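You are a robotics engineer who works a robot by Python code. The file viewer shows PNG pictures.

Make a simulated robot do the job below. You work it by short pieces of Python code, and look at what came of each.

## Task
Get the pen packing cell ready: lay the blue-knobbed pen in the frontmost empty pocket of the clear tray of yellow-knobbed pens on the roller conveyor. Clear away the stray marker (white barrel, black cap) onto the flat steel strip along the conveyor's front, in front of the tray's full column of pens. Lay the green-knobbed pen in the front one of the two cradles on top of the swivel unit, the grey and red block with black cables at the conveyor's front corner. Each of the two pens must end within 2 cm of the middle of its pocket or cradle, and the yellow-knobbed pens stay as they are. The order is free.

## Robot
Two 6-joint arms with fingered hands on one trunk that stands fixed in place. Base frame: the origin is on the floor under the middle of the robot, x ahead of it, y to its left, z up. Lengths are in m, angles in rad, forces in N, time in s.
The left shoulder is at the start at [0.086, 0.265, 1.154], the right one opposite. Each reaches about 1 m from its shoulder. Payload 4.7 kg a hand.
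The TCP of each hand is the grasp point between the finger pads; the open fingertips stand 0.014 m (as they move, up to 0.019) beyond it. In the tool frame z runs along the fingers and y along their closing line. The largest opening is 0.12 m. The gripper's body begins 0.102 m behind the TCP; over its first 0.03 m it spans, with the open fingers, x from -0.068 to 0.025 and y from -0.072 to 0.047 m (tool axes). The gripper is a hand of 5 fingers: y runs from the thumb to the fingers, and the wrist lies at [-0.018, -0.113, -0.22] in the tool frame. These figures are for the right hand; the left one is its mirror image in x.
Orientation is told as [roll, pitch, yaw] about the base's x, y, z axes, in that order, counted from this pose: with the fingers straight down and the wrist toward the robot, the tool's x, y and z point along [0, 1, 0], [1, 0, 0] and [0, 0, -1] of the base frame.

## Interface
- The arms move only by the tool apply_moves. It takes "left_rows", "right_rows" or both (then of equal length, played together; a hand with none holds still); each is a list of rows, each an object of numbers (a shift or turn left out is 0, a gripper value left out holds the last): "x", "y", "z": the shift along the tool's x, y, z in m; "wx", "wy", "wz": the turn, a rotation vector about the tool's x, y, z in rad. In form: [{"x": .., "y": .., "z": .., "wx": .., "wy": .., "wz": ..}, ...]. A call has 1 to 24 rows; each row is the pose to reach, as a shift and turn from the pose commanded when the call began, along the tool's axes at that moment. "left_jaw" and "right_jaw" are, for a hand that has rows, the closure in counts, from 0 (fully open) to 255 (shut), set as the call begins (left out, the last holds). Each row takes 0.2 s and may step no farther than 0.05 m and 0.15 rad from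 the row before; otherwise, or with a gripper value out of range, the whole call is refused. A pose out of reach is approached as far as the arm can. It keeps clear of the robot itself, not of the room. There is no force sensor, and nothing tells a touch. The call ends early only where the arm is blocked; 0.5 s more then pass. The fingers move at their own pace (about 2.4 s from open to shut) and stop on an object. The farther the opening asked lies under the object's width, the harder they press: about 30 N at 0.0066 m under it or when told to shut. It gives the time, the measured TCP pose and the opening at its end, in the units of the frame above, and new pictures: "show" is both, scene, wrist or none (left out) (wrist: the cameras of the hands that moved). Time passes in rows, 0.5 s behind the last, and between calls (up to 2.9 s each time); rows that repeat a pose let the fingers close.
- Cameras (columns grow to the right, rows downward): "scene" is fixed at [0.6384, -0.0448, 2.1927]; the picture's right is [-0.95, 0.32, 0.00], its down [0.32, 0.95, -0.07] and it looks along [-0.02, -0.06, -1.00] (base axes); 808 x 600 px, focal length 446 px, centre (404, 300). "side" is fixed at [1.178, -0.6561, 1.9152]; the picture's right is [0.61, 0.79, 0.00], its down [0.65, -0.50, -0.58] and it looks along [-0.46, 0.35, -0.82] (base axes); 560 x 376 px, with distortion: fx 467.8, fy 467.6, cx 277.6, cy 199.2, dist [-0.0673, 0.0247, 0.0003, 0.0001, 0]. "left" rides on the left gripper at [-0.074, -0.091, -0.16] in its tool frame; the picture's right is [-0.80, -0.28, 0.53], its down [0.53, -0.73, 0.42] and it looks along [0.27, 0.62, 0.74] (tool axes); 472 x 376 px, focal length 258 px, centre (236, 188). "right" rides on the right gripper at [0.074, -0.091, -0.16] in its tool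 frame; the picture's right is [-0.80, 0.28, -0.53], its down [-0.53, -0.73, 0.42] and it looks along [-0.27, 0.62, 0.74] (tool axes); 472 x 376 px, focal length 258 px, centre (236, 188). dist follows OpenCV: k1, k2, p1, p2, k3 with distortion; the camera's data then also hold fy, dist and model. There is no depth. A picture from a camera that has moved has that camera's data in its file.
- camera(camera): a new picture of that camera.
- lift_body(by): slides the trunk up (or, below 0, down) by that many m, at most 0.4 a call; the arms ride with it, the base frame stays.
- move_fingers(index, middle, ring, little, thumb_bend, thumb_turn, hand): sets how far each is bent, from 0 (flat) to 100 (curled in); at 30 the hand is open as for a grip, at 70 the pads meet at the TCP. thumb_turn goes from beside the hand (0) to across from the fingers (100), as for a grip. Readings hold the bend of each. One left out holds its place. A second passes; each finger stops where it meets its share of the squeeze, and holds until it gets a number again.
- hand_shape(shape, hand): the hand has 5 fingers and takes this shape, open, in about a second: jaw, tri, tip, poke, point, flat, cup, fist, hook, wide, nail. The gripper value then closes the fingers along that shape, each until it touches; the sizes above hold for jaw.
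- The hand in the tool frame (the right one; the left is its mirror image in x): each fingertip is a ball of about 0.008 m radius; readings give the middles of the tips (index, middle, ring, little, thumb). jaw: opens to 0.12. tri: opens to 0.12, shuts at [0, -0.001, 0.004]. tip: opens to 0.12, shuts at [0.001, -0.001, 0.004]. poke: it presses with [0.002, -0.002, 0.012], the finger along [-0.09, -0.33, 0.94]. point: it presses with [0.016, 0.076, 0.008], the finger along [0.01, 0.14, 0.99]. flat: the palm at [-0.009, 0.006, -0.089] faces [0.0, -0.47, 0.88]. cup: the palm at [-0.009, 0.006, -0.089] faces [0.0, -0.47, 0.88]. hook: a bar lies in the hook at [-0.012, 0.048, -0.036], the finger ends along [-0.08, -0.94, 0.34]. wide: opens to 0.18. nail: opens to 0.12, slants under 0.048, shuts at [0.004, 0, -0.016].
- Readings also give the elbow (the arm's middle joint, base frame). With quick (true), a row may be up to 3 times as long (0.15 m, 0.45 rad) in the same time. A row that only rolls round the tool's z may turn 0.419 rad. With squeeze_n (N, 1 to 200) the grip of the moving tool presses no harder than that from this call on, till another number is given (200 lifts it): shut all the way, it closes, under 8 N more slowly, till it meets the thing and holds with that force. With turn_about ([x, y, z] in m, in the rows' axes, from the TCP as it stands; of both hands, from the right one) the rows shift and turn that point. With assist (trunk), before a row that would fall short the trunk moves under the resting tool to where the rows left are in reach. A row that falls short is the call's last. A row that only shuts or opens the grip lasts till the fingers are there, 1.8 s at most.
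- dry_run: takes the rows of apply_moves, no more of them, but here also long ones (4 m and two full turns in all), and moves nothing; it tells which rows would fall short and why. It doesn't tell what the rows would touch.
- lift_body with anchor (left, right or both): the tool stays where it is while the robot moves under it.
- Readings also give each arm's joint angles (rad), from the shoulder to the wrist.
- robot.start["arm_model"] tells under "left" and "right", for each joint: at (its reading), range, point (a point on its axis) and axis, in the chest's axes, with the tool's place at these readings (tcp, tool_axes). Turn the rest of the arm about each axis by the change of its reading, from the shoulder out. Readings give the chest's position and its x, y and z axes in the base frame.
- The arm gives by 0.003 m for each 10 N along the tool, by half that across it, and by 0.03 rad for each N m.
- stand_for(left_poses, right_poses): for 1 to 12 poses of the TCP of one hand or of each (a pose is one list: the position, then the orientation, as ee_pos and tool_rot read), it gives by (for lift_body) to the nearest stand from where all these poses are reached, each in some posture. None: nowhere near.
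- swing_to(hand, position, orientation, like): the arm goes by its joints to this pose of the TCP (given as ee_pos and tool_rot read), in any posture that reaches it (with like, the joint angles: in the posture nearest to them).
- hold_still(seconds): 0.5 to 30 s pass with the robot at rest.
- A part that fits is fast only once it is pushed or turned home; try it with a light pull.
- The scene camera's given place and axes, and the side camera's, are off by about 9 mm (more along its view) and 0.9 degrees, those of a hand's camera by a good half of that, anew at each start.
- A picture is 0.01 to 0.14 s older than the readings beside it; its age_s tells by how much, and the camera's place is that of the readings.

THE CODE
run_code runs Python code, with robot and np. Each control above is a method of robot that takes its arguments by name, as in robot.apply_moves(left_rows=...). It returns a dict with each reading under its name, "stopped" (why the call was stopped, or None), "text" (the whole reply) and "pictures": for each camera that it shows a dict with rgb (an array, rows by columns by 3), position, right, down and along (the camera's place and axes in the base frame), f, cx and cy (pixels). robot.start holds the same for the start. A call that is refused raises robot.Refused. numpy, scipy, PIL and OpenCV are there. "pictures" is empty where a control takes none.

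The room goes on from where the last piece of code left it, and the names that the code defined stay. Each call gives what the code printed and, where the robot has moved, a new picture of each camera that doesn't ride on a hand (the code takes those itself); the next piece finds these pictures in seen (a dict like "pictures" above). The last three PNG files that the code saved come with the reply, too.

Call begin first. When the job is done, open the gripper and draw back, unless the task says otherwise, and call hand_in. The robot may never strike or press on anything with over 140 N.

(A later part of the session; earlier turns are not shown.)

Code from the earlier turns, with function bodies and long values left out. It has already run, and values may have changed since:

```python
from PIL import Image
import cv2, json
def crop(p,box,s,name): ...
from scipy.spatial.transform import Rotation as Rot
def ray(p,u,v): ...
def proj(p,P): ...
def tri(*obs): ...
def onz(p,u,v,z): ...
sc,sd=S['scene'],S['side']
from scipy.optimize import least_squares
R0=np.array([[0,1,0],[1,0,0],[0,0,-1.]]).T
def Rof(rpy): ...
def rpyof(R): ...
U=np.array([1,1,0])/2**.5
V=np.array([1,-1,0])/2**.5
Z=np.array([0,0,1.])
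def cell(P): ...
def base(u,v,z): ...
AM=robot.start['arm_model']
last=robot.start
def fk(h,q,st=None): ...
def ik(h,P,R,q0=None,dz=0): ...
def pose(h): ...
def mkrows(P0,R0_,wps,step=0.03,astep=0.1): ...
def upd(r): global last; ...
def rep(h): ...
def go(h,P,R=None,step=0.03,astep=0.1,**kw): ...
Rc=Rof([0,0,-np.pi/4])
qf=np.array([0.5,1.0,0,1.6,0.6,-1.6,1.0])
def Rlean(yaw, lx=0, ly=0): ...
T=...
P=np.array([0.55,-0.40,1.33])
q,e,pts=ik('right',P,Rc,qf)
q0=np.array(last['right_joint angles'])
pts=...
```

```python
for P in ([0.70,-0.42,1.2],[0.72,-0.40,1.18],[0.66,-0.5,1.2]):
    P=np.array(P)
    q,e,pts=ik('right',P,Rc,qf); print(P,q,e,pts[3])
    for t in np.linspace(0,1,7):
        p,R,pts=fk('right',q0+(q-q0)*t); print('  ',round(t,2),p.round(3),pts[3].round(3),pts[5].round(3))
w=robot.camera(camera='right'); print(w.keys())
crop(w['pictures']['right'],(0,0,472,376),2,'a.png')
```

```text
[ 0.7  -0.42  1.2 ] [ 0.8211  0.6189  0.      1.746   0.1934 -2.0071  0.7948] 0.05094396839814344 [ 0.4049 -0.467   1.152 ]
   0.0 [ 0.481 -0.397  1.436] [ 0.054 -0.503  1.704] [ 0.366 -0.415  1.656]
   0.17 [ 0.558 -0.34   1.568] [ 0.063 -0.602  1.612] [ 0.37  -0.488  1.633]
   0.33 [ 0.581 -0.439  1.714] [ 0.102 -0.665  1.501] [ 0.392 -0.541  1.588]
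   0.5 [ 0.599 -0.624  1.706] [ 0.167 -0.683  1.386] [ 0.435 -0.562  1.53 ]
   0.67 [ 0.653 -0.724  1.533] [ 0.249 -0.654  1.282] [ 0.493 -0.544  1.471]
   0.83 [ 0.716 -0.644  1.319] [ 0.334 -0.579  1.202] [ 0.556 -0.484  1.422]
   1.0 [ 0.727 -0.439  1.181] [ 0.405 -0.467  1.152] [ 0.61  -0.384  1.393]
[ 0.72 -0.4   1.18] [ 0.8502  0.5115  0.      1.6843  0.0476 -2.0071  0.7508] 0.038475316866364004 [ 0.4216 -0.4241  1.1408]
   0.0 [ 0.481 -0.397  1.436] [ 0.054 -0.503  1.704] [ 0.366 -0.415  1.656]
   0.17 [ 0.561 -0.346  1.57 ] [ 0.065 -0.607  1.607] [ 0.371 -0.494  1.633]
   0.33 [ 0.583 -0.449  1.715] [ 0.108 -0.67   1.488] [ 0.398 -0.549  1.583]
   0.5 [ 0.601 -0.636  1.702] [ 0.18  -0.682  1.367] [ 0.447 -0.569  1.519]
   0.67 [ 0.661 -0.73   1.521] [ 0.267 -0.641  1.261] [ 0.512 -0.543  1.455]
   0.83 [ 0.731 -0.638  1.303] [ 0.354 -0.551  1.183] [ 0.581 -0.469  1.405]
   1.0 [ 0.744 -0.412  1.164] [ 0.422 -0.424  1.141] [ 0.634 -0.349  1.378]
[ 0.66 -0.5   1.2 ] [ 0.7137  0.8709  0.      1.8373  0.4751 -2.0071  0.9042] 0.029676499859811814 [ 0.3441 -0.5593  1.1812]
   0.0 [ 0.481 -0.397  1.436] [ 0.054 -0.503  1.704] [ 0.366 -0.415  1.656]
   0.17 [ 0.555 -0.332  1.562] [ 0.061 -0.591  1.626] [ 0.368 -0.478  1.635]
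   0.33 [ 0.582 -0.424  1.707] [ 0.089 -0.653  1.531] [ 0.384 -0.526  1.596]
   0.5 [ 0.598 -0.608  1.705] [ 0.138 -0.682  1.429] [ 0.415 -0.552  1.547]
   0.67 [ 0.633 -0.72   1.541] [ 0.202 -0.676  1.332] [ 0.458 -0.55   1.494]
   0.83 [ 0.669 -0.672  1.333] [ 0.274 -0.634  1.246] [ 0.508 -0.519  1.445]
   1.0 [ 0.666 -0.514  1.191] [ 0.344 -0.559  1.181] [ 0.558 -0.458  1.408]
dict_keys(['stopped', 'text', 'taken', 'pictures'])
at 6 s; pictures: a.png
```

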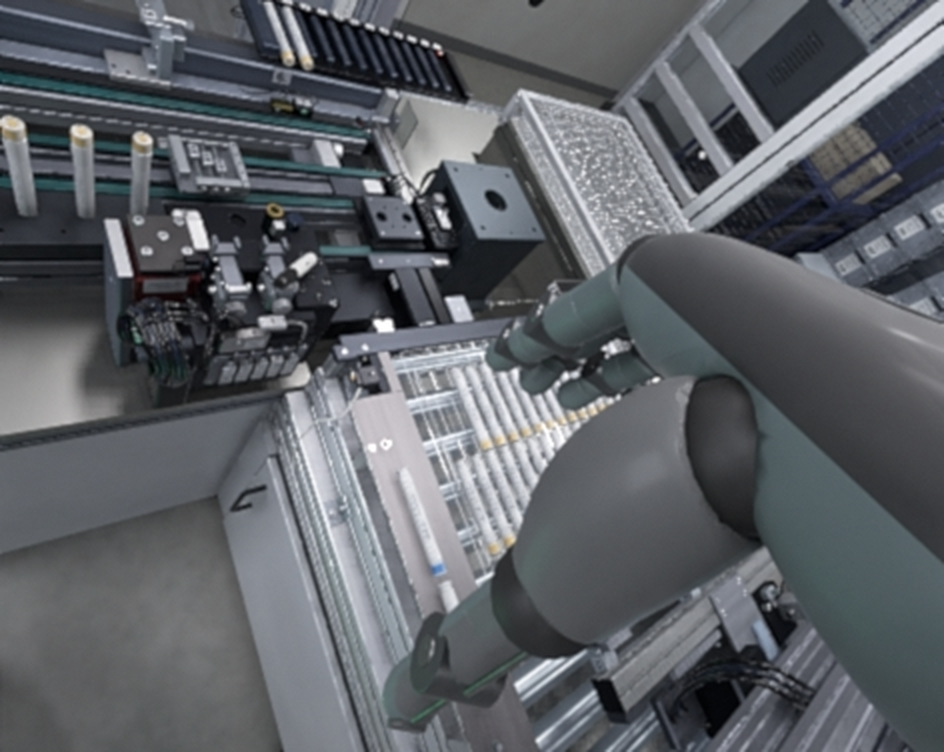

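```python
r=upd(robot.lift_body(by=0.09)); rep('right')
POST=np.array([0.356,-0.754])
def clear(q):
    p,R,pts=fk('right',q)
    segs=[(pts[1],pts[3]),(pts[3],pts[5]),(pts[5],p)]
    d=min(np.linalg.norm((a+(b-a)*t)[:2]-POST) for a,b in segs for t in np.linspace(0,1,8))
    return p,R,pts,d
Pt=np.array([0.74,-0.42,1.17])
qt,e,pts=ik('right',Pt,Rc,qf); print(qt,e)
q0=np.array(last['right_joint angles'])
W=[q0,np.array([0.15,1.9,0,2.0,-0.7,0.5,-2.0]),np.array([0.15,1.3,0,1.95,-0.5,0.0,-1.2]),np.array([0.3,0.8,0,1.85,-0.3,-0.5,-0.4]),np.array([0.5,0.55,0,1.7,-0.1,-1.1,0.3]),qt]
for a,b in zip(W[:-1],W[1:]):
    for t in (0.33,0.66,1):
        p,R,pts,d=clear(a+(b-a)*t); print(p.round(3),pts[3].round(3),pts[5].round(3),round(d,3))
    print()
```

```text
right t 7.2 pos [0.4835, -0.3996, 1.5239] cell [0.0593 0.6244 1.5239] rot [0.001, -0.002, 0.001] w 0.1196 elbow [0.0529, -0.5027, 1.7912] q [0.197, 2.548, 0.0, 2.07, -0.89, 0.742, -2.651] stopped None
[ 0.7463  0.4563  0.      1.6232 -0.0227 -1.9192  0.7617] 9.200814479848302e-11
[ 0.507 -0.378  1.511] [ 0.073 -0.573  1.735] [ 0.382 -0.47   1.705] 0.262
[ 0.534 -0.369  1.508] [ 0.089 -0.629  1.664] [ 0.397 -0.517  1.654] 0.21
[ 0.562 -0.374  1.508] [ 0.105 -0.668  1.58 ] [ 0.412 -0.554  1.59 ] 0.169

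[ 0.599 -0.398  1.528] [ 0.117 -0.687  1.499] [ 0.423 -0.573  1.53 ] 0.146
[ 0.632 -0.444  1.527] [ 0.13  -0.69   1.415] [ 0.434 -0.58   1.466] 0.137
[ 0.662 -0.5    1.495] [ 0.141 -0.675  1.33 ] [ 0.445 -0.574  1.399] 0.143

[ 0.691 -0.548  1.465] [ 0.164 -0.649  1.269] [ 0.465 -0.558  1.362] 0.157
[ 0.718 -0.576  1.408] [ 0.191 -0.613  1.214] [ 0.488 -0.532  1.327] 0.18
[ 0.746 -0.572  1.332] [ 0.22  -0.564  1.166] [ 0.512 -0.494  1.296] 0.216

[ 0.766 -0.573  1.28 ] [ 0.249 -0.535  1.153] [ 0.539 -0.473  1.294] 0.237
[ 0.782 -0.55   1.228] [ 0.279 -0.504  1.144] [ 0.565 -0.448  1.294] 0.261
[ 0.792 -0.506  1.179] [ 0.309 -0.469  1.139] [ 0.592 -0.417  1.297] 0.289

[ 0.783 -0.485  1.167] [ 0.34  -0.451  1.152] [ 0.613 -0.397  1.326] 0.303
[ 0.765 -0.456  1.164] [ 0.369 -0.433  1.169] [ 0.631 -0.376  1.357] 0.321
[ 0.74 -0.42  1.17] [ 0.397 -0.413  1.188] [ 0.647 -0.352  1.39 ] 0.344
at 7 s; pictures: scene, side
```

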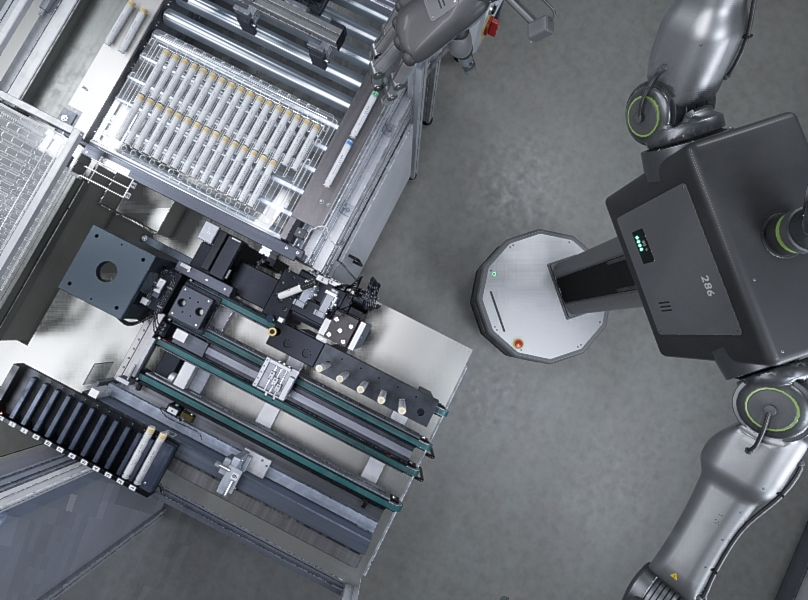

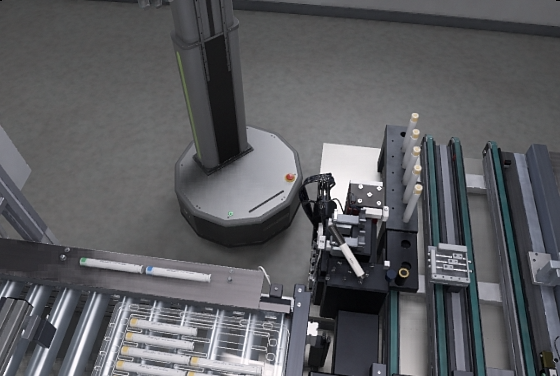

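```python
crop(seen['scene'],(380,0,560,190),5,'a.png')
def camR(h):
    if h=='right': r=np.array([-0.80,0.28,-0.53]);d=np.array([-0.53,-0.73,0.42]);a=np.array([-0.27,0.62,0.74]);c=np.array([0.074,-0.091,-0.16])
    else: r=np.array([-0.80,-0.28,0.53]);d=np.array([0.53,-0.73,0.42]);a=np.array([0.27,0.62,0.74]);c=np.array([-0.074,-0.091,-0.16])
    p=robot.start['pictures'][h]; R=Rof(robot.start[h+'_tool_rot'])
    return R.T@np.array([p['right'],p['down'],p['along']]).T, R.T@(p['position']-robot.start[h+'_ee_pos'])
CAM={h:camR(h) for h in('left','right')}
def vcam(h,P,R):
    M,c=CAM[h];A=R@M
    return dict(position=P+R@c,right=A[:,0],down=A[:,1],along=A[:,2],f=257.8,cx=236.,cy=188.)
def pathok(h,P,R,n=8,show=False):
    P0,Ra=pose(h);rv=Rot.from_matrix(Ra.T@R).as_rotvec();q=None;worst=0
    for t in np.linspace(0,1,n+1)[1:]:
        q,e,pts=ik(h,P0+(P-P0)*t,Ra@Rot.from_rotvec(rv*t).as_matrix(),q);worst=max(worst,e)
        if show: print(q.round(2),round(e,4),pts[3].round(3))
    return round(worst,4),q.round(2),pts[3].round(3)
for yaw in(-1.2,-1.5,-1.8):
  for lx in(-0.5,-0.8):
    P=np.array([0.7,0.25,1.35]);R=Rlean(yaw,lx)
    print(yaw,lx,pathok('left',P,R),proj(vcam('left',P,R),[0.3,-0.8,1.2]),proj(vcam('left',P,R),[0.8,-0.2,1.0]))
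```

```text
-1.2 -0.5 (np.float64(0.0), array([ 0.85,  0.72,  0.  ,  1.56,  1.64, -1.46, -0.58]), array([0.403, 0.5  , 1.272])) [463.1556 -11.3608] [333.4128 209.194 ]
-1.2 -0.8 (np.float64(0.0), array([ 0.71,  0.74,  0.  ,  1.56,  1.88, -1.19, -0.76]), array([0.364, 0.519, 1.237])) [505.6981  58.1509] [372.3205 268.3972]
-1.5 -0.5 (np.float64(0.0), array([ 0.97,  0.66,  0.  ,  1.29,  1.78, -1.7 , -0.86]), array([0.436, 0.469, 1.299])) [354.7118  51.8292] [290.1634 233.4739]
-1.5 -0.8 (np.float64(0.0), array([ 0.87,  0.67,  0.  ,  1.25,  2.04, -1.54, -0.99]), array([0.412, 0.484, 1.268])) [394.721  116.2122] [322.4673 291.9838]
-1.8 -0.5 (np.float64(0.0), array([ 1.11,  0.59,  0.  ,  0.97,  1.81, -1.98, -1.12]), array([0.472, 0.427, 1.341])) [282.7546  98.8081] [253.35   264.0006]
-1.8 -0.8 (np.float64(0.0), array([ 1.06,  0.6 ,  0.  ,  0.86,  2.05, -1.91, -1.19]), array([0.463, 0.435, 1.321])) [321.5278 158.2144] [279.3368 322.6853]
at 7 s; pictures: a.png
```

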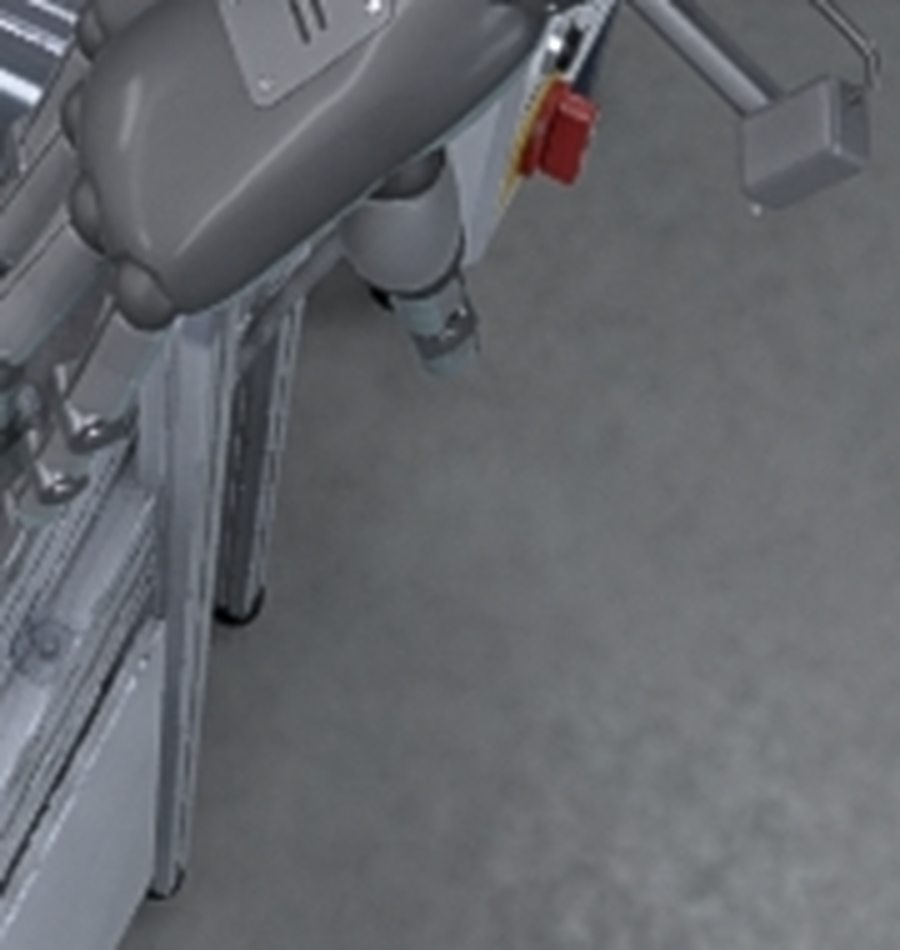

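```python
r=go('left',[0.7,0.25,1.35],Rlean(-1.5,-0.8),step=0.04,astep=0.13)
def shot(h,name=None,s=2):
    p=robot.camera(camera=h)['pictures'][h]
    if name: crop(p,(0,0,p['rgb'].shape[1],p['rgb'].shape[0]),s,name)
    return p
L1=shot('left','a.png',2.4)
```

```text
left t 11.2 pos [0.6988, 0.2497, 1.3519] cell [0.6707 0.3176 1.3519] rot [0.003, -0.799, -1.5] w 0.1195 elbow [0.4077, 0.4875, 1.2643] q [0.855, 0.684, 0.0, 1.274, 2.044, -1.522, -0.977] stopped None
at 11 s; pictures: scene, side, a.png
```

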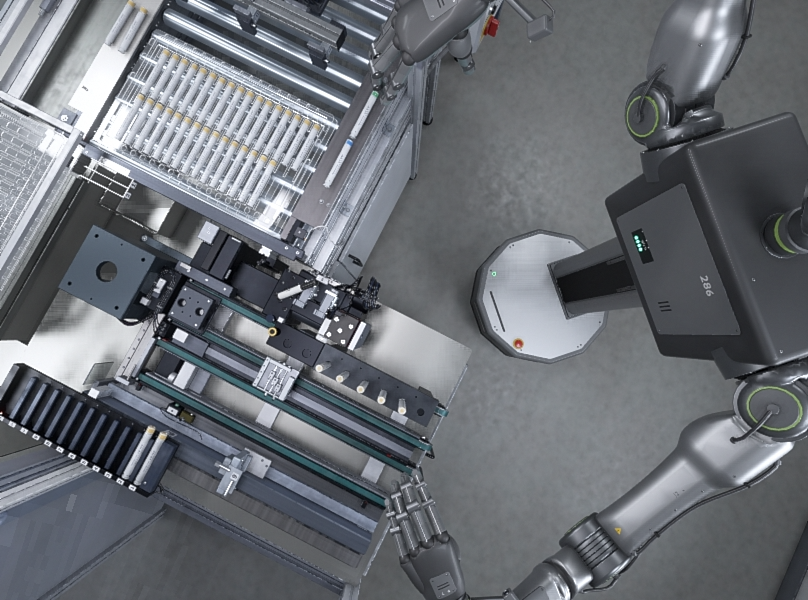

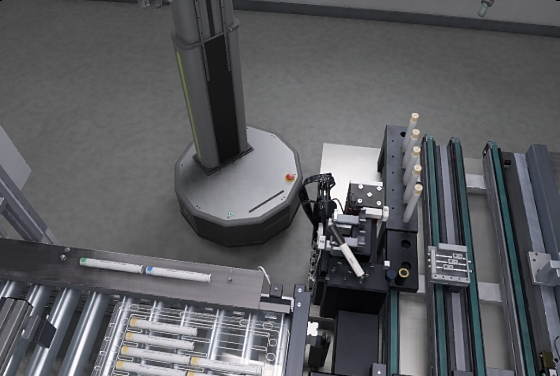

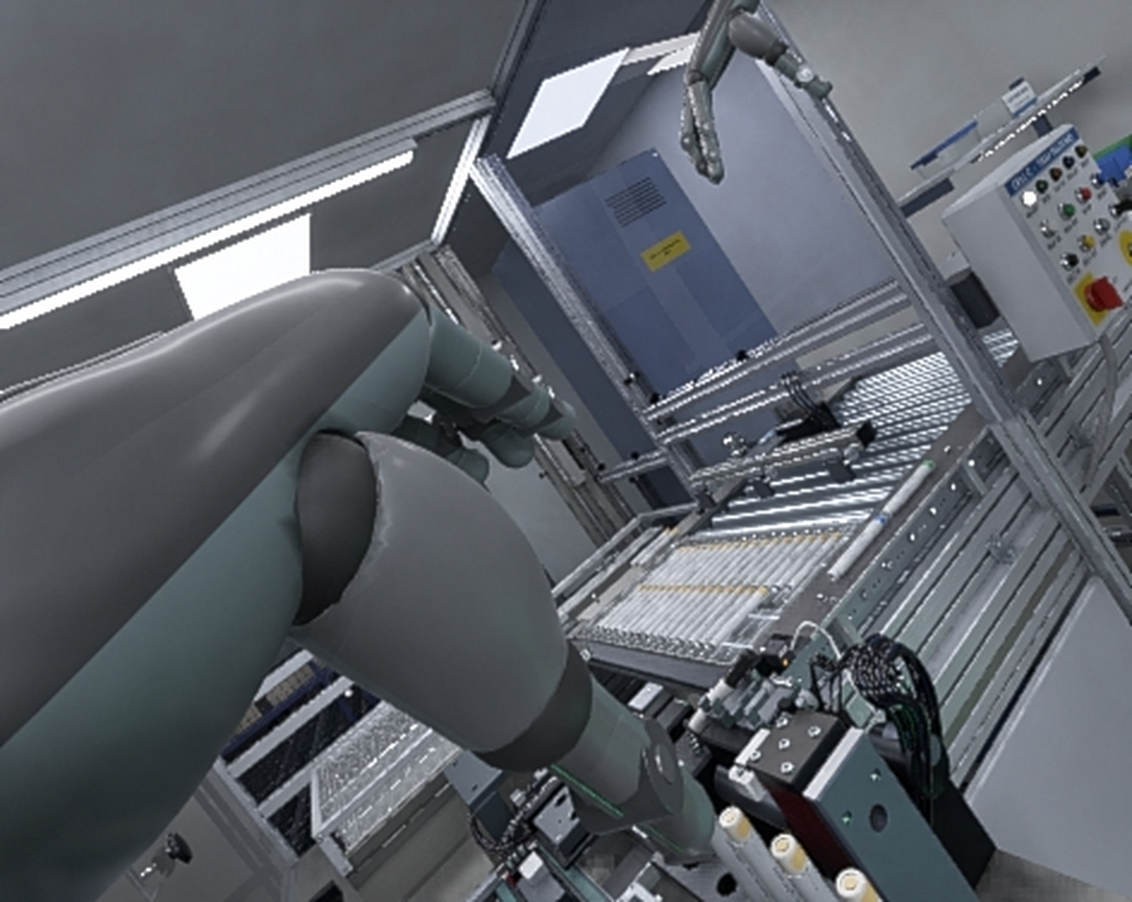

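```python
sc2=seen['scene']
X,e=tri((sc2,493,27),(L1,1105/2.4,293/2.4));print('switch',X,cell(X),e)
X,e=tri((sc2,380+478/5,262/5),(L1,1098/2.4,342/2.4));print('box low corner',X,cell(X),e)
X,e=tri((sd,31,170),(L1,1098/2.4,342/2.4));print('box low corner',X,cell(X),e)
X,e=tri((sd,18,190),(L1,1032/2.4,361/2.4));print('box low corner2',X,cell(X),e)
im=L1['rgb'].copy();im=cv2.resize(im,None,fx=2.4,fy=2.4,interpolation=cv2.INTER_CUBIC)
for z in np.arange(0.6,1.9,0.1):
    u,v=proj(L1,[0.356,-0.754,z])*2.4;cv2.circle(im,(int(u),int(v)),4,(255,0,0),-1)
Image.fromarray(im).save('a.png')
```

```text
switch [ 0.1598 -0.726   1.0622] [-0.4003  0.6264  1.0622] [0.0029, 0.0029]
box low corner [ 0.2065 -0.7056  1.0067] [-0.3529  0.645   1.0067] [0.0025, 0.0025]
box low corner [ 0.2064 -0.7071  1.0032] [-0.3541  0.646   1.0032] [0.0044, 0.0044]
box low corner2 [ 0.2734 -0.7542  1.0169] [-0.34    0.7266  1.0169] [0.0033, 0.0033]
at 11 s; pictures: a.png
```

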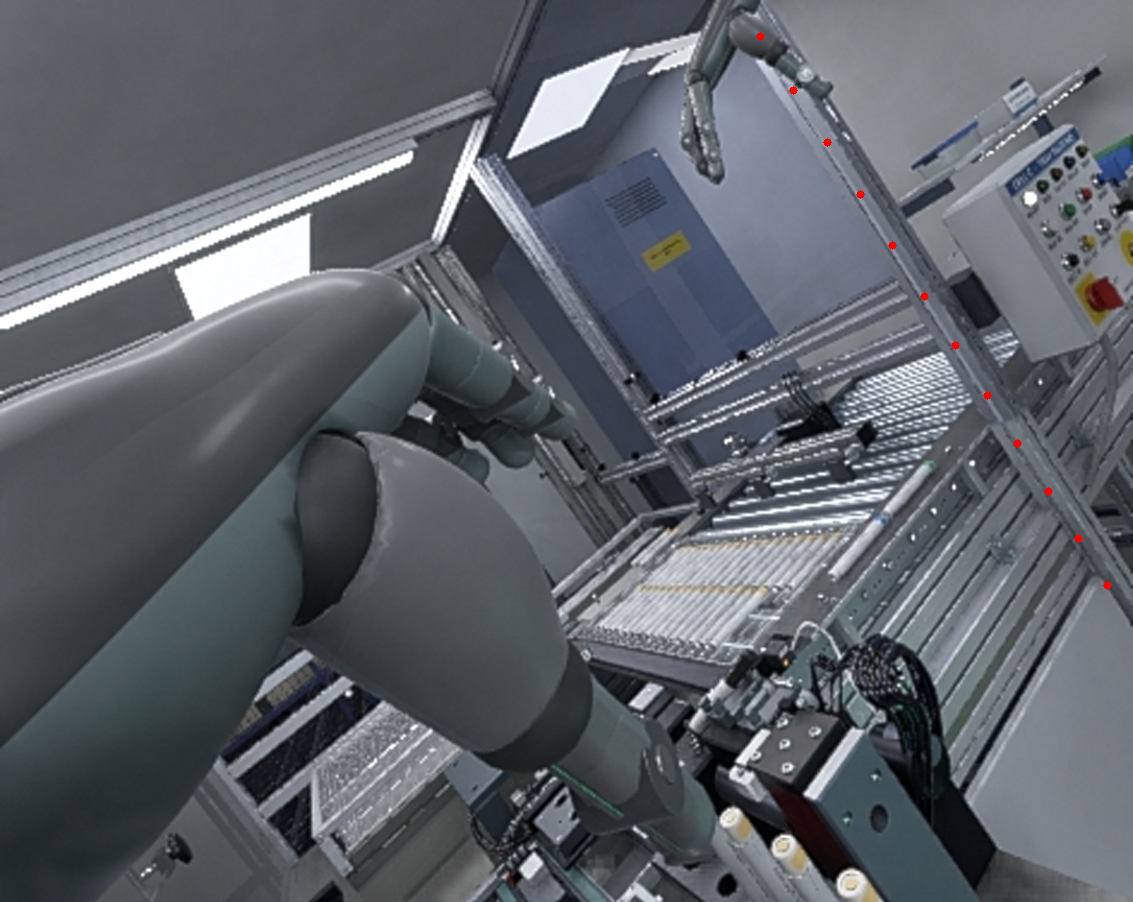

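```python
def onv(p,u,v,vv):
    o,d=ray(p,u,v); return o+d*(vv-o@V)/(d@V)
for n,(a,b) in dict(topnear=(1003,188),topfar=(1075,125),lownear=(1098,342),sign=(1100,65),sign2=(915,165)).items(): print(n,cell(onv(L1,a/2.4,b/2.4,0.645)))
BOX=[((-0.31,0.74,0),(-0.25,0.82,2.2)),((-0.70,0.635,0.99),(-0.34,0.78,1.36)),((-0.70,0.605,1.0),(-0.37,0.78,1.33)),((-2,0.72,0),(0.4,2,0.95)),((0.36,0.55,0),(1.1,2,1.0))]
def dbox(P):
    c=cell(P);return [np.linalg.norm(np.maximum(0,np.maximum(np.array(a)-c,c-np.array(b)))) for a,b in BOX]
def clr(q,dz=0,hand=True):
    p,R,pts=fk('right',q)
    segs=[(pts[2],pts[3]),(pts[3],pts[5])]+([(pts[5],p)] if hand else [])
    return np.min([dbox(a+(b-a)*t+dz*Z) for a,b in segs for t in np.linspace(0,1,10)],axis=0)
print('start',clr(robot.start['right_joint angles'],-0.29))
for q1 in(2.2,1.9,1.6,1.3,1.0,0.7):
    out=[]
    for qa in(-0.6,-0.4,-0.2,0,0.2):
        for q3 in(2.0,2.4):
            out.append(round(clr([qa,q1,0,q3,0,0,0],hand=False).min(),2))
    print(q1,np.array(out))
```

```text
topnear [-0.3577  0.645   1.2852]
topfar [-0.6507  0.645   1.2882]
lownear [-0.3587  0.645   1.0055]
sign [-0.8492  0.645   1.344 ]
sign2 [-0.1991  0.645   1.3899]
start [0.1726 0.0833 0.0585 0.2927 0.4437]
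2.2 [0.1  0.18 0.12 0.19 0.13 0.2  0.15 0.21 0.17 0.23]
1.9 [0.07 0.14 0.08 0.16 0.09 0.18 0.1  0.18 0.12 0.19]
1.6 [0.03 0.1  0.04 0.1  0.07 0.1  0.09 0.11 0.09 0.11]
1.3 [0.05 0.13 0.05 0.1  0.04 0.08 0.03 0.05 0.02 0.02]
1.0 [0.11 0.18 0.1  0.15 0.09 0.12 0.08 0.09 0.07 0.07]
0.7 [0.18 0.24 0.17 0.22 0.17 0.2  0.16 0.16 0.15 0.15]
at 11 s; pictures: none, as the robot has not moved
```

```python
BOX[1]=((-0.70,0.635,0.99),(-0.345,0.78,1.30));BOX[2]=((-0.70,0.605,1.0),(-0.37,0.78,1.27))
dz=0.02
for q1 in(2.2,1.9,1.6,1.45,1.3,1.15,1.0,0.7):
    out=[]
    for qa in(-1.0,-0.8,-0.6,-0.4,-0.2,0):
        for q3 in(2.3,2.45):
            out.append(round(clr([qa,q1,0,q3,0,0,0],dz,hand=False).min(),2))
    print(q1,np.array(out))
q0=np.array(last['right_joint angles'])
W=[q0,np.array([-0.2,2.1,0,2.35,-0.7,0.3,-2.0]),np.array([-0.55,1.6,0,2.42,-0.5,-0.3,-1.3]),np.array([-0.55,1.1,0,2.42,-0.3,-0.5,-0.6]),np.array([-0.1,0.65,0,2.25,-0.2,-0.7,0.0]),np.array([0.4,0.5,0,1.9,-0.1,-1.3,0.4]),qt]
for a,b in zip(W[:-1],W[1:]):
    for t in (0.33,0.66,1):
        q=a+(b-a)*t;p,R,pts=fk('right',q); print(p.round(3),pts[3].round(3),pts[5].round(3),clr(q,dz).round(2))
    print()
```

```text
2.2 [0.16 0.16 0.16 0.17 0.16 0.18 0.17 0.19 0.18 0.21 0.2  0.22]
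1.9 [0.12 0.16 0.15 0.18 0.16 0.19 0.16 0.19 0.16 0.19 0.16 0.19]
1.6 [0.12 0.16 0.12 0.15 0.12 0.15 0.14 0.16 0.15 0.17 0.15 0.18]
1.45 [0.13 0.17 0.12 0.15 0.12 0.14 0.12 0.14 0.12 0.14 0.13 0.13]
1.3 [0.16 0.19 0.13 0.16 0.12 0.14 0.11 0.13 0.1  0.11 0.09 0.09]
1.15 [0.18 0.21 0.16 0.19 0.14 0.16 0.11 0.13 0.09 0.1  0.07 0.07]
1.0 [0.21 0.24 0.18 0.21 0.16 0.19 0.14 0.16 0.12 0.13 0.09 0.09]
0.7 [0.27 0.29 0.24 0.26 0.23 0.25 0.21 0.23 0.19 0.2  0.16 0.16]
[ 0.479 -0.358  1.445] [ 0.09  -0.554  1.754] [ 0.384 -0.444  1.658] [0.23 0.44 0.45 0.53 0.54]
[ 0.466 -0.321  1.388] [ 0.112 -0.598  1.704] [ 0.381 -0.463  1.573] [0.2  0.39 0.42 0.49 0.48]
[ 0.449 -0.292  1.35 ] [ 0.118 -0.637  1.645] [ 0.358 -0.474  1.493] [0.18 0.32 0.35 0.46 0.45]

[ 0.476 -0.308  1.34 ] [ 0.104 -0.668  1.579] [ 0.337 -0.493  1.43 ] [0.17 0.25 0.28 0.44 0.43]
[ 0.494 -0.352  1.319] [ 0.073 -0.687  1.514] [ 0.305 -0.505  1.371] [0.18 0.19 0.21 0.41 0.43]
[ 0.491 -0.42   1.277] [ 0.027 -0.692  1.452] [ 0.263 -0.509  1.318] [0.2  0.15 0.16 0.36 0.43]

[ 0.488 -0.458  1.254] [-0.007 -0.686  1.392] [ 0.247 -0.505  1.289] [0.21 0.14 0.14 0.33 0.44]
[ 0.476 -0.488  1.219] [-0.039 -0.668  1.331] [ 0.231 -0.497  1.26 ] [0.21 0.15 0.14 0.29 0.44]
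[ 0.458 -0.505  1.173] [-0.068 -0.638  1.272] [ 0.217 -0.483  1.232] [0.21 0.18 0.16 0.25 0.44]

[ 0.496 -0.515  1.17 ] [-0.04  -0.609  1.205] [ 0.257 -0.472  1.219] [0.21 0.18 0.16 0.24 0.42]
[ 0.539 -0.506  1.165] [ 0.003 -0.572  1.145] [ 0.301 -0.453  1.212] [0.23 0.19 0.17 0.24 0.38]
[ 0.589 -0.476  1.164] [ 0.061 -0.525  1.096] [ 0.351 -0.425  1.212] [0.26 0.21 0.19 0.23 0.34]

[ 0.639 -0.491  1.15 ] [ 0.131 -0.507  1.088] [ 0.415 -0.418  1.227] [0.25 0.2  0.19 0.22 0.31]
[ 0.685 -0.488  1.144] [ 0.202 -0.484  1.091] [ 0.477 -0.406  1.251] [0.25 0.21 0.21 0.21 0.27]
[ 0.727 -0.467  1.146] [ 0.273 -0.457  1.107] [ 0.538 -0.386  1.286] [0.25 0.25 0.26 0.22 0.24]

[ 0.738 -0.459  1.145] [ 0.317 -0.444  1.129] [ 0.577 -0.377  1.316] [0.26 0.27 0.29 0.21 0.23]
[ 0.742 -0.443  1.152] [ 0.358 -0.43   1.156] [ 0.614 -0.366  1.35 ] [0.27 0.3  0.32 0.22 0.23]
[ 0.74  -0.42   1.169] [ 0.396 -0.413  1.187] [ 0.647 -0.353  1.39 ] [0.29 0.33 0.35 0.24 0.23]
at 11 s; pictures: none, as the robot has not moved
```

```python
r=upd(robot.lift_body(by=0.015))
def swq(h,q):
    p,R,pts=fk(h,q)
    r=upd(robot.swing_to(hand=h,position=[float(x) for x in p],orientation=[float(x) for x in rpyof(R)],like=[float(x) for x in q]));rep(h)
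    print('   dq',(np.array(last[h+'_joint angles'])-q).round(2), clr(last['right_joint angles']).round(2))
    return np.abs(np.array(last[h+'_joint angles'])-q).max()
for q in W[1:3]:
    d=swq('right',q)
    if d>0.25 or last['stopped']: break
L2=shot('left','a.png',2)
```

```text
right t 14.5 pos [0.45, -0.2912, 1.3632] cell [0.1123 0.5241 1.3632] rot [1.057, 0.64, -0.285] w 0.1196 elbow [0.1154, -0.6426, 1.654] q [-0.187, 2.077, 0.0, 2.36, -0.766, 0.309, -1.934] stopped None
   dq [ 0.01 -0.02  0.    0.01 -0.07  0.01  0.07] [0.18 0.31 0.34 0.46 0.44]
right t 17.0 pos [0.4933, -0.4186, 1.2915] cell [0.0528 0.6448 1.2915] rot [-3.067, 1.26, 0.509] w 0.1196 elbow [0.0232, -0.6947, 1.4645] q [-0.541, 1.587, 0.0, 2.428, -0.438, -0.304, -1.368] stopped None
   dq [ 0.01 -0.01  0.    0.01  0.06 -0.   -0.07] [0.2  0.15 0.16 0.35 0.42]
at 17 s; pictures: scene, side, a.png
```

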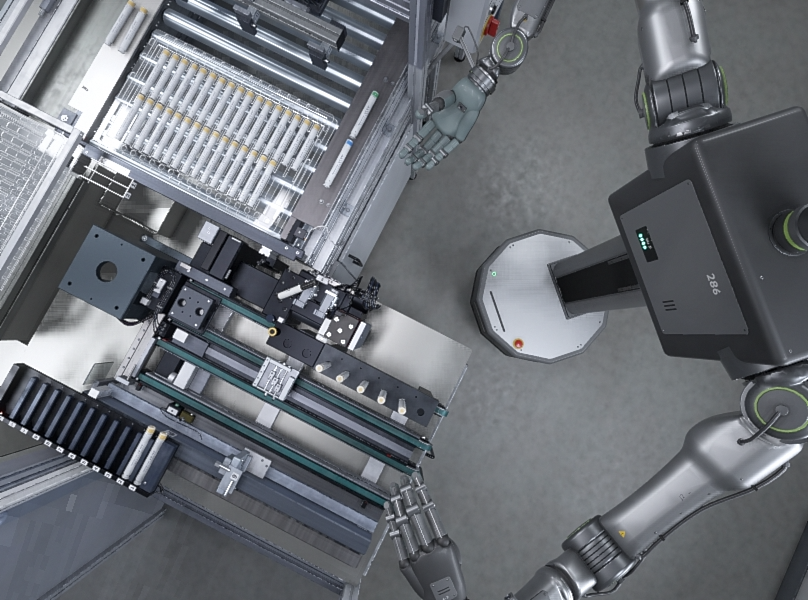

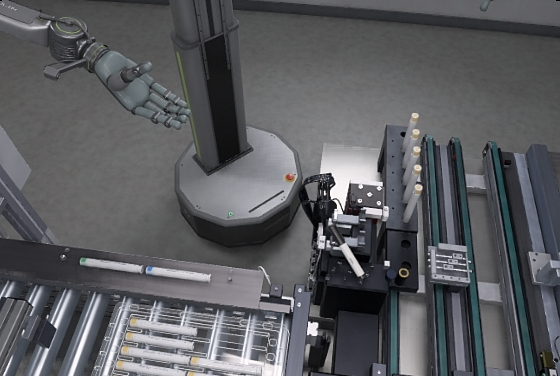

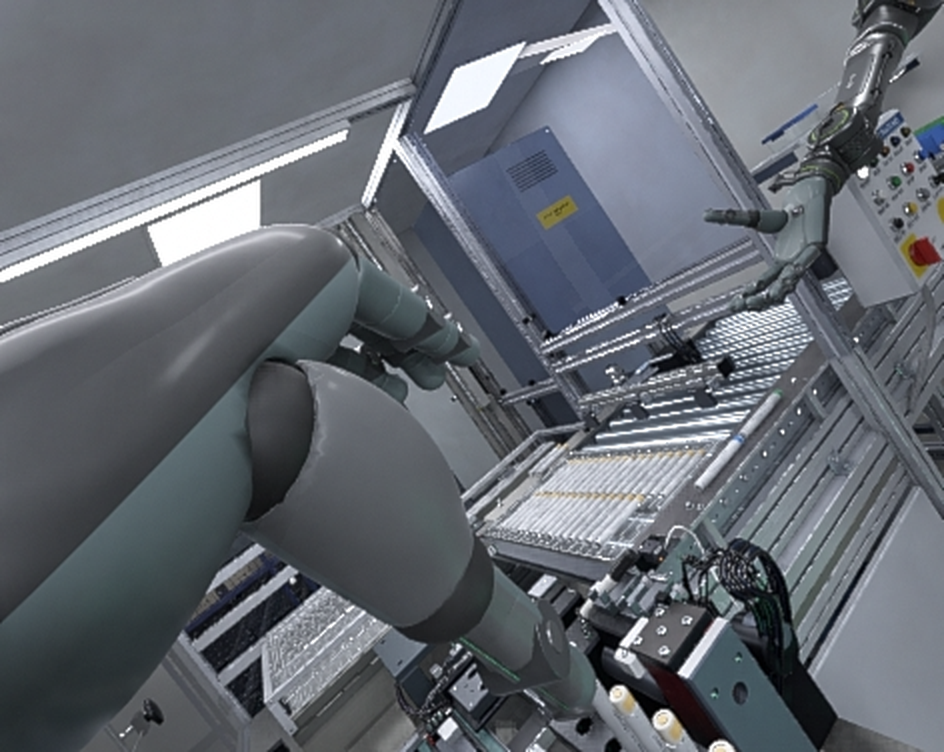

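```python
for q in W[3:]:
    d=swq('right',q)
    if d>0.25 or last['stopped']: break
R1=shot('right','a.png',2.4)
```

```text
right t 20.0 pos [0.4599, -0.5049, 1.1891] cell [-0.0318  0.6822  1.1891] rot [-1.569, 0.382, 1.062] w 0.1196 elbow [-0.0701, -0.6377, 1.2908] q [-0.552, 1.103, 0.0, 2.424, -0.302, -0.501, -0.597] stopped None
   dq [-0.  0.  0.  0. -0. -0.  0.] [0.2  0.18 0.16 0.24 0.44]
Traceback (most recent call last):
  File "code15", line 3, in <module>
    d=swq('right',q)
  File "code14", line 5, in swq
    r=upd(robot.swing_to(hand=h,position=[float(x) for x in p],orientation=[float(x) for x in rpyof(R)],like=[float(x) for x in q]));rep(h)
          ~~~~~~~~~~~~~~^^^^^^^^^^^^^^^^^^^^^^^^^^^^^^^^^^^^^^^^^^^^^^^^^^^^^^^^^^^^^^^^^^^^^^^^^^^^^^^^^^^^^^^^^^^^^^^^^^^^^^^^^^^
Refused: it found no way there; nothing moved
at 20 s; pictures: scene, side
```

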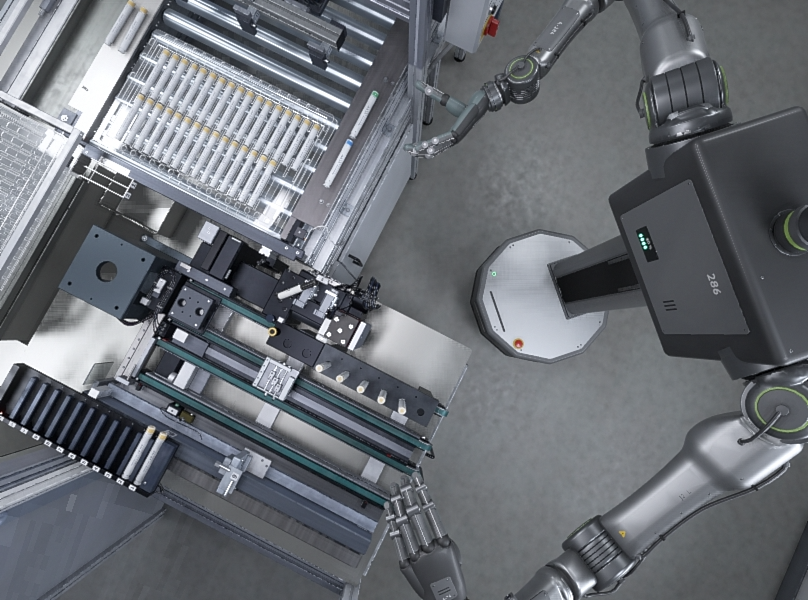

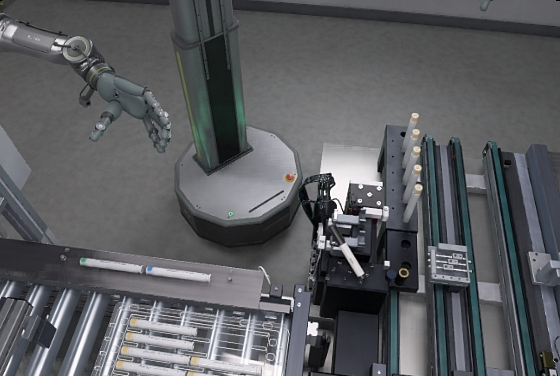

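```python
def jrows(h,qs,n=3):
    qa=np.array(last[h+'_joint angles']);wps=[]
    for qb in qs:
        for t in np.linspace(0,1,n+1)[1:]:
            p,R,_=fk(h,qa+(qb-qa)*t);wps.append((p,R))
        qa=qb
    P0,Ra=pose(h)
    return mkrows(P0,Ra,wps,0.045,0.14)
rows=jrows('right',W[4:]);print(len(rows))
print(robot.dry_run(right_rows=rows[:24])['text'])
```

```text
22
every row is in reach
right fingertips at the last pose, as now bent (base frame): [[0.791, -0.466, 1.183], [0.777, -0.48, 1.182], [0.763, -0.495, 1.187], [0.749, -0.506, 1.209], [0.689, -0.373, 1.184]]
at 20 s; pictures: scene, side
```

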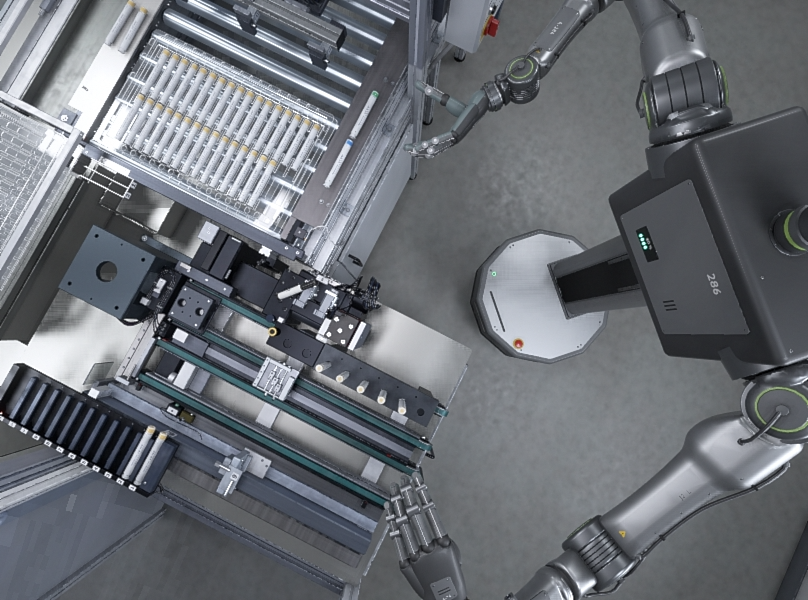

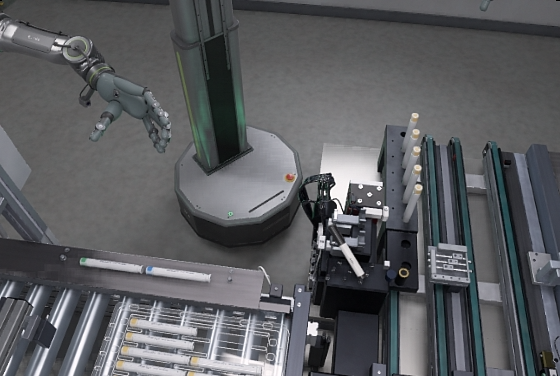

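```python
r=upd(robot.apply_moves(right_rows=rows));rep('right')
R1=shot('right','a.png',2.4)
```

```text
right t 25.6 pos [0.7378, -0.423, 1.1878] cell [0.2226 0.8208 1.1878] rot [-0.001, 0.0, -0.787] w 0.1197 elbow [0.3918, -0.4178, 1.2046] q [0.74, 0.468, 0.0, 1.653, -0.012, -1.939, 0.766] stopped None
at 26 s; pictures: scene, side, a.png
```

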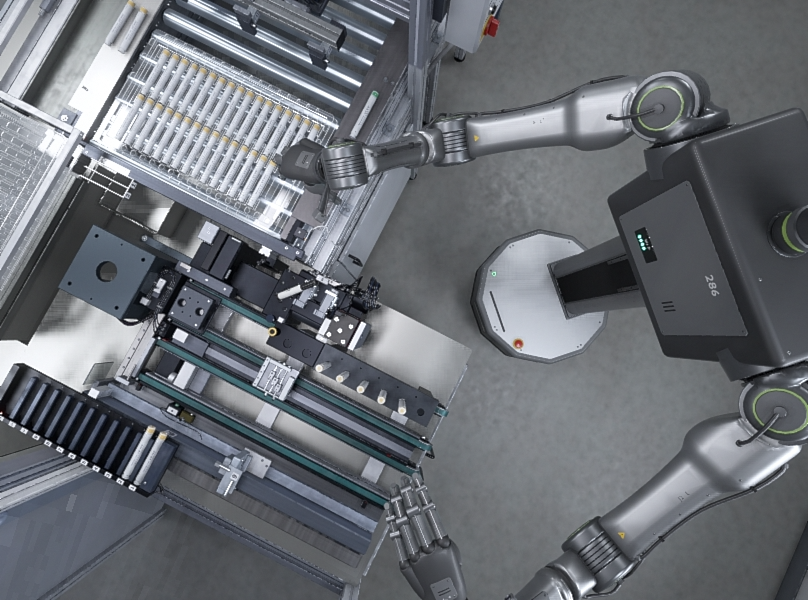

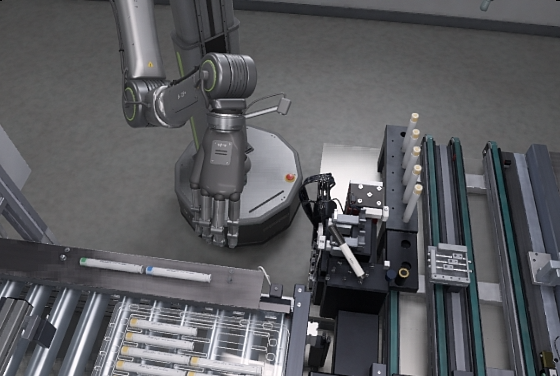

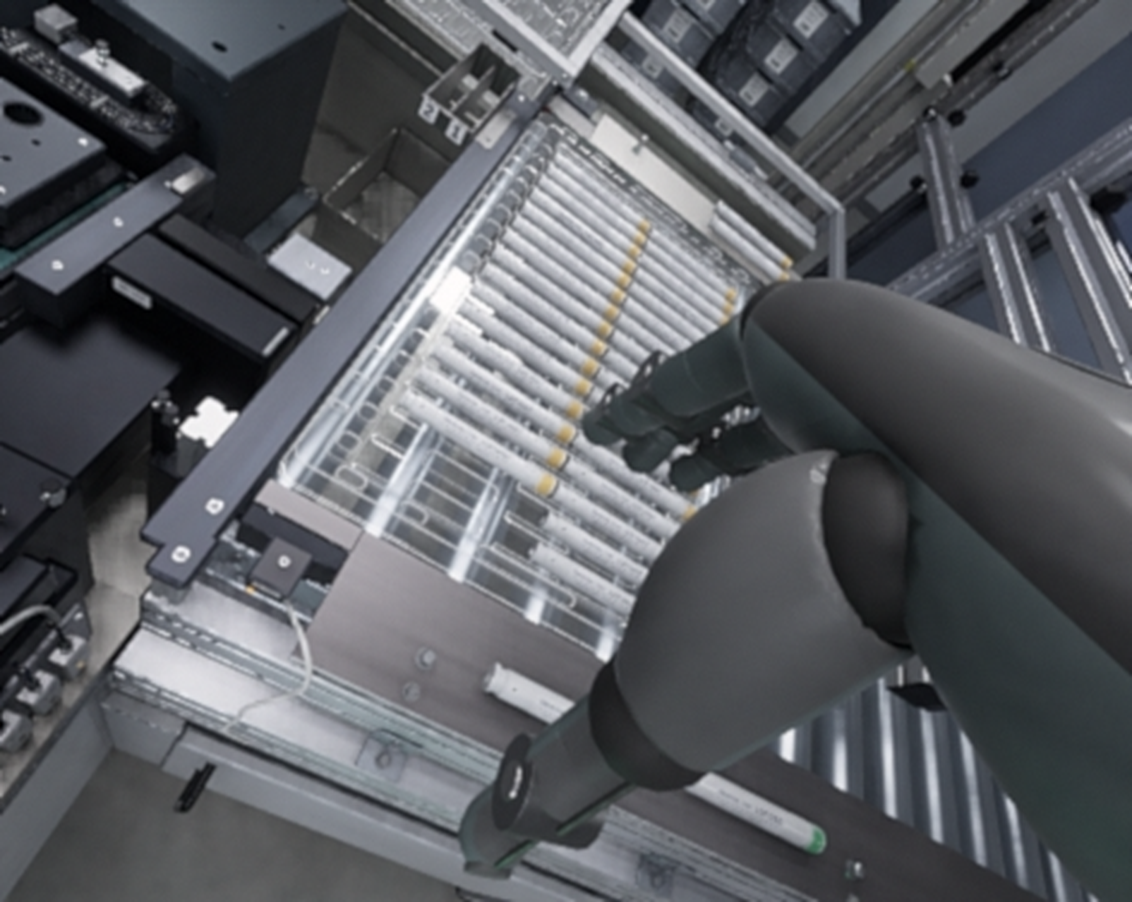

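```python
def chk(P,R,n=6,h='right'):
    P0,Ra=pose(h);rv=Rot.from_matrix(Ra.T@R).as_rotvec();q=None;worst=0;c=[]
    for t in np.linspace(0,1,n+1)[1:]:
        q,e,pts=ik(h,P0+(P-P0)*t,Ra@Rot.from_rotvec(rv*t).as_matrix(),q);worst=max(worst,e)
        if h=='right': c.append(clr(q,hand=False))
    return worst,(np.min(c,axis=0) if c else np.ones(5)),q
def sgo(c,R=None,h='right',**kw):
    P=base(*c); R=pose(h)[1] if R is None else R
    e,cl,q=chk(P,R,h=h)
    if e>0.002 or cl.min()<0.085: raise Exception(f'unsafe {e} {cl} {q}')
    return go(h,P,R,**kw)
sgo((0.18,0.92,1.04),Rc); R2=shot('right','a.png',2.4)
sgo((0.12,0.96,1.02),Rc); R3=shot('right','b.png',2.4)
```

```text
right t 28.2 pos [0.7795, -0.5238, 1.0403] cell [0.1808 0.9216 1.0403] rot [0.001, -0.002, -0.787] w 0.1197 elbow [0.3606, -0.4469, 1.1846] q [0.648, 0.522, 0.0, 1.236, 0.045, -1.426, 0.77] stopped None
right t 29.4 pos [0.7625, -0.5931, 1.0228] cell [0.1198 0.9586 1.0228] rot [0.004, -0.002, -0.786] w 0.1197 elbow [0.338, -0.4861, 1.1973] q [0.609, 0.621, 0.0, 1.152, 0.15, -1.309, 0.731] stopped None
at 29 s; pictures: scene, side, a.png, b.png
```

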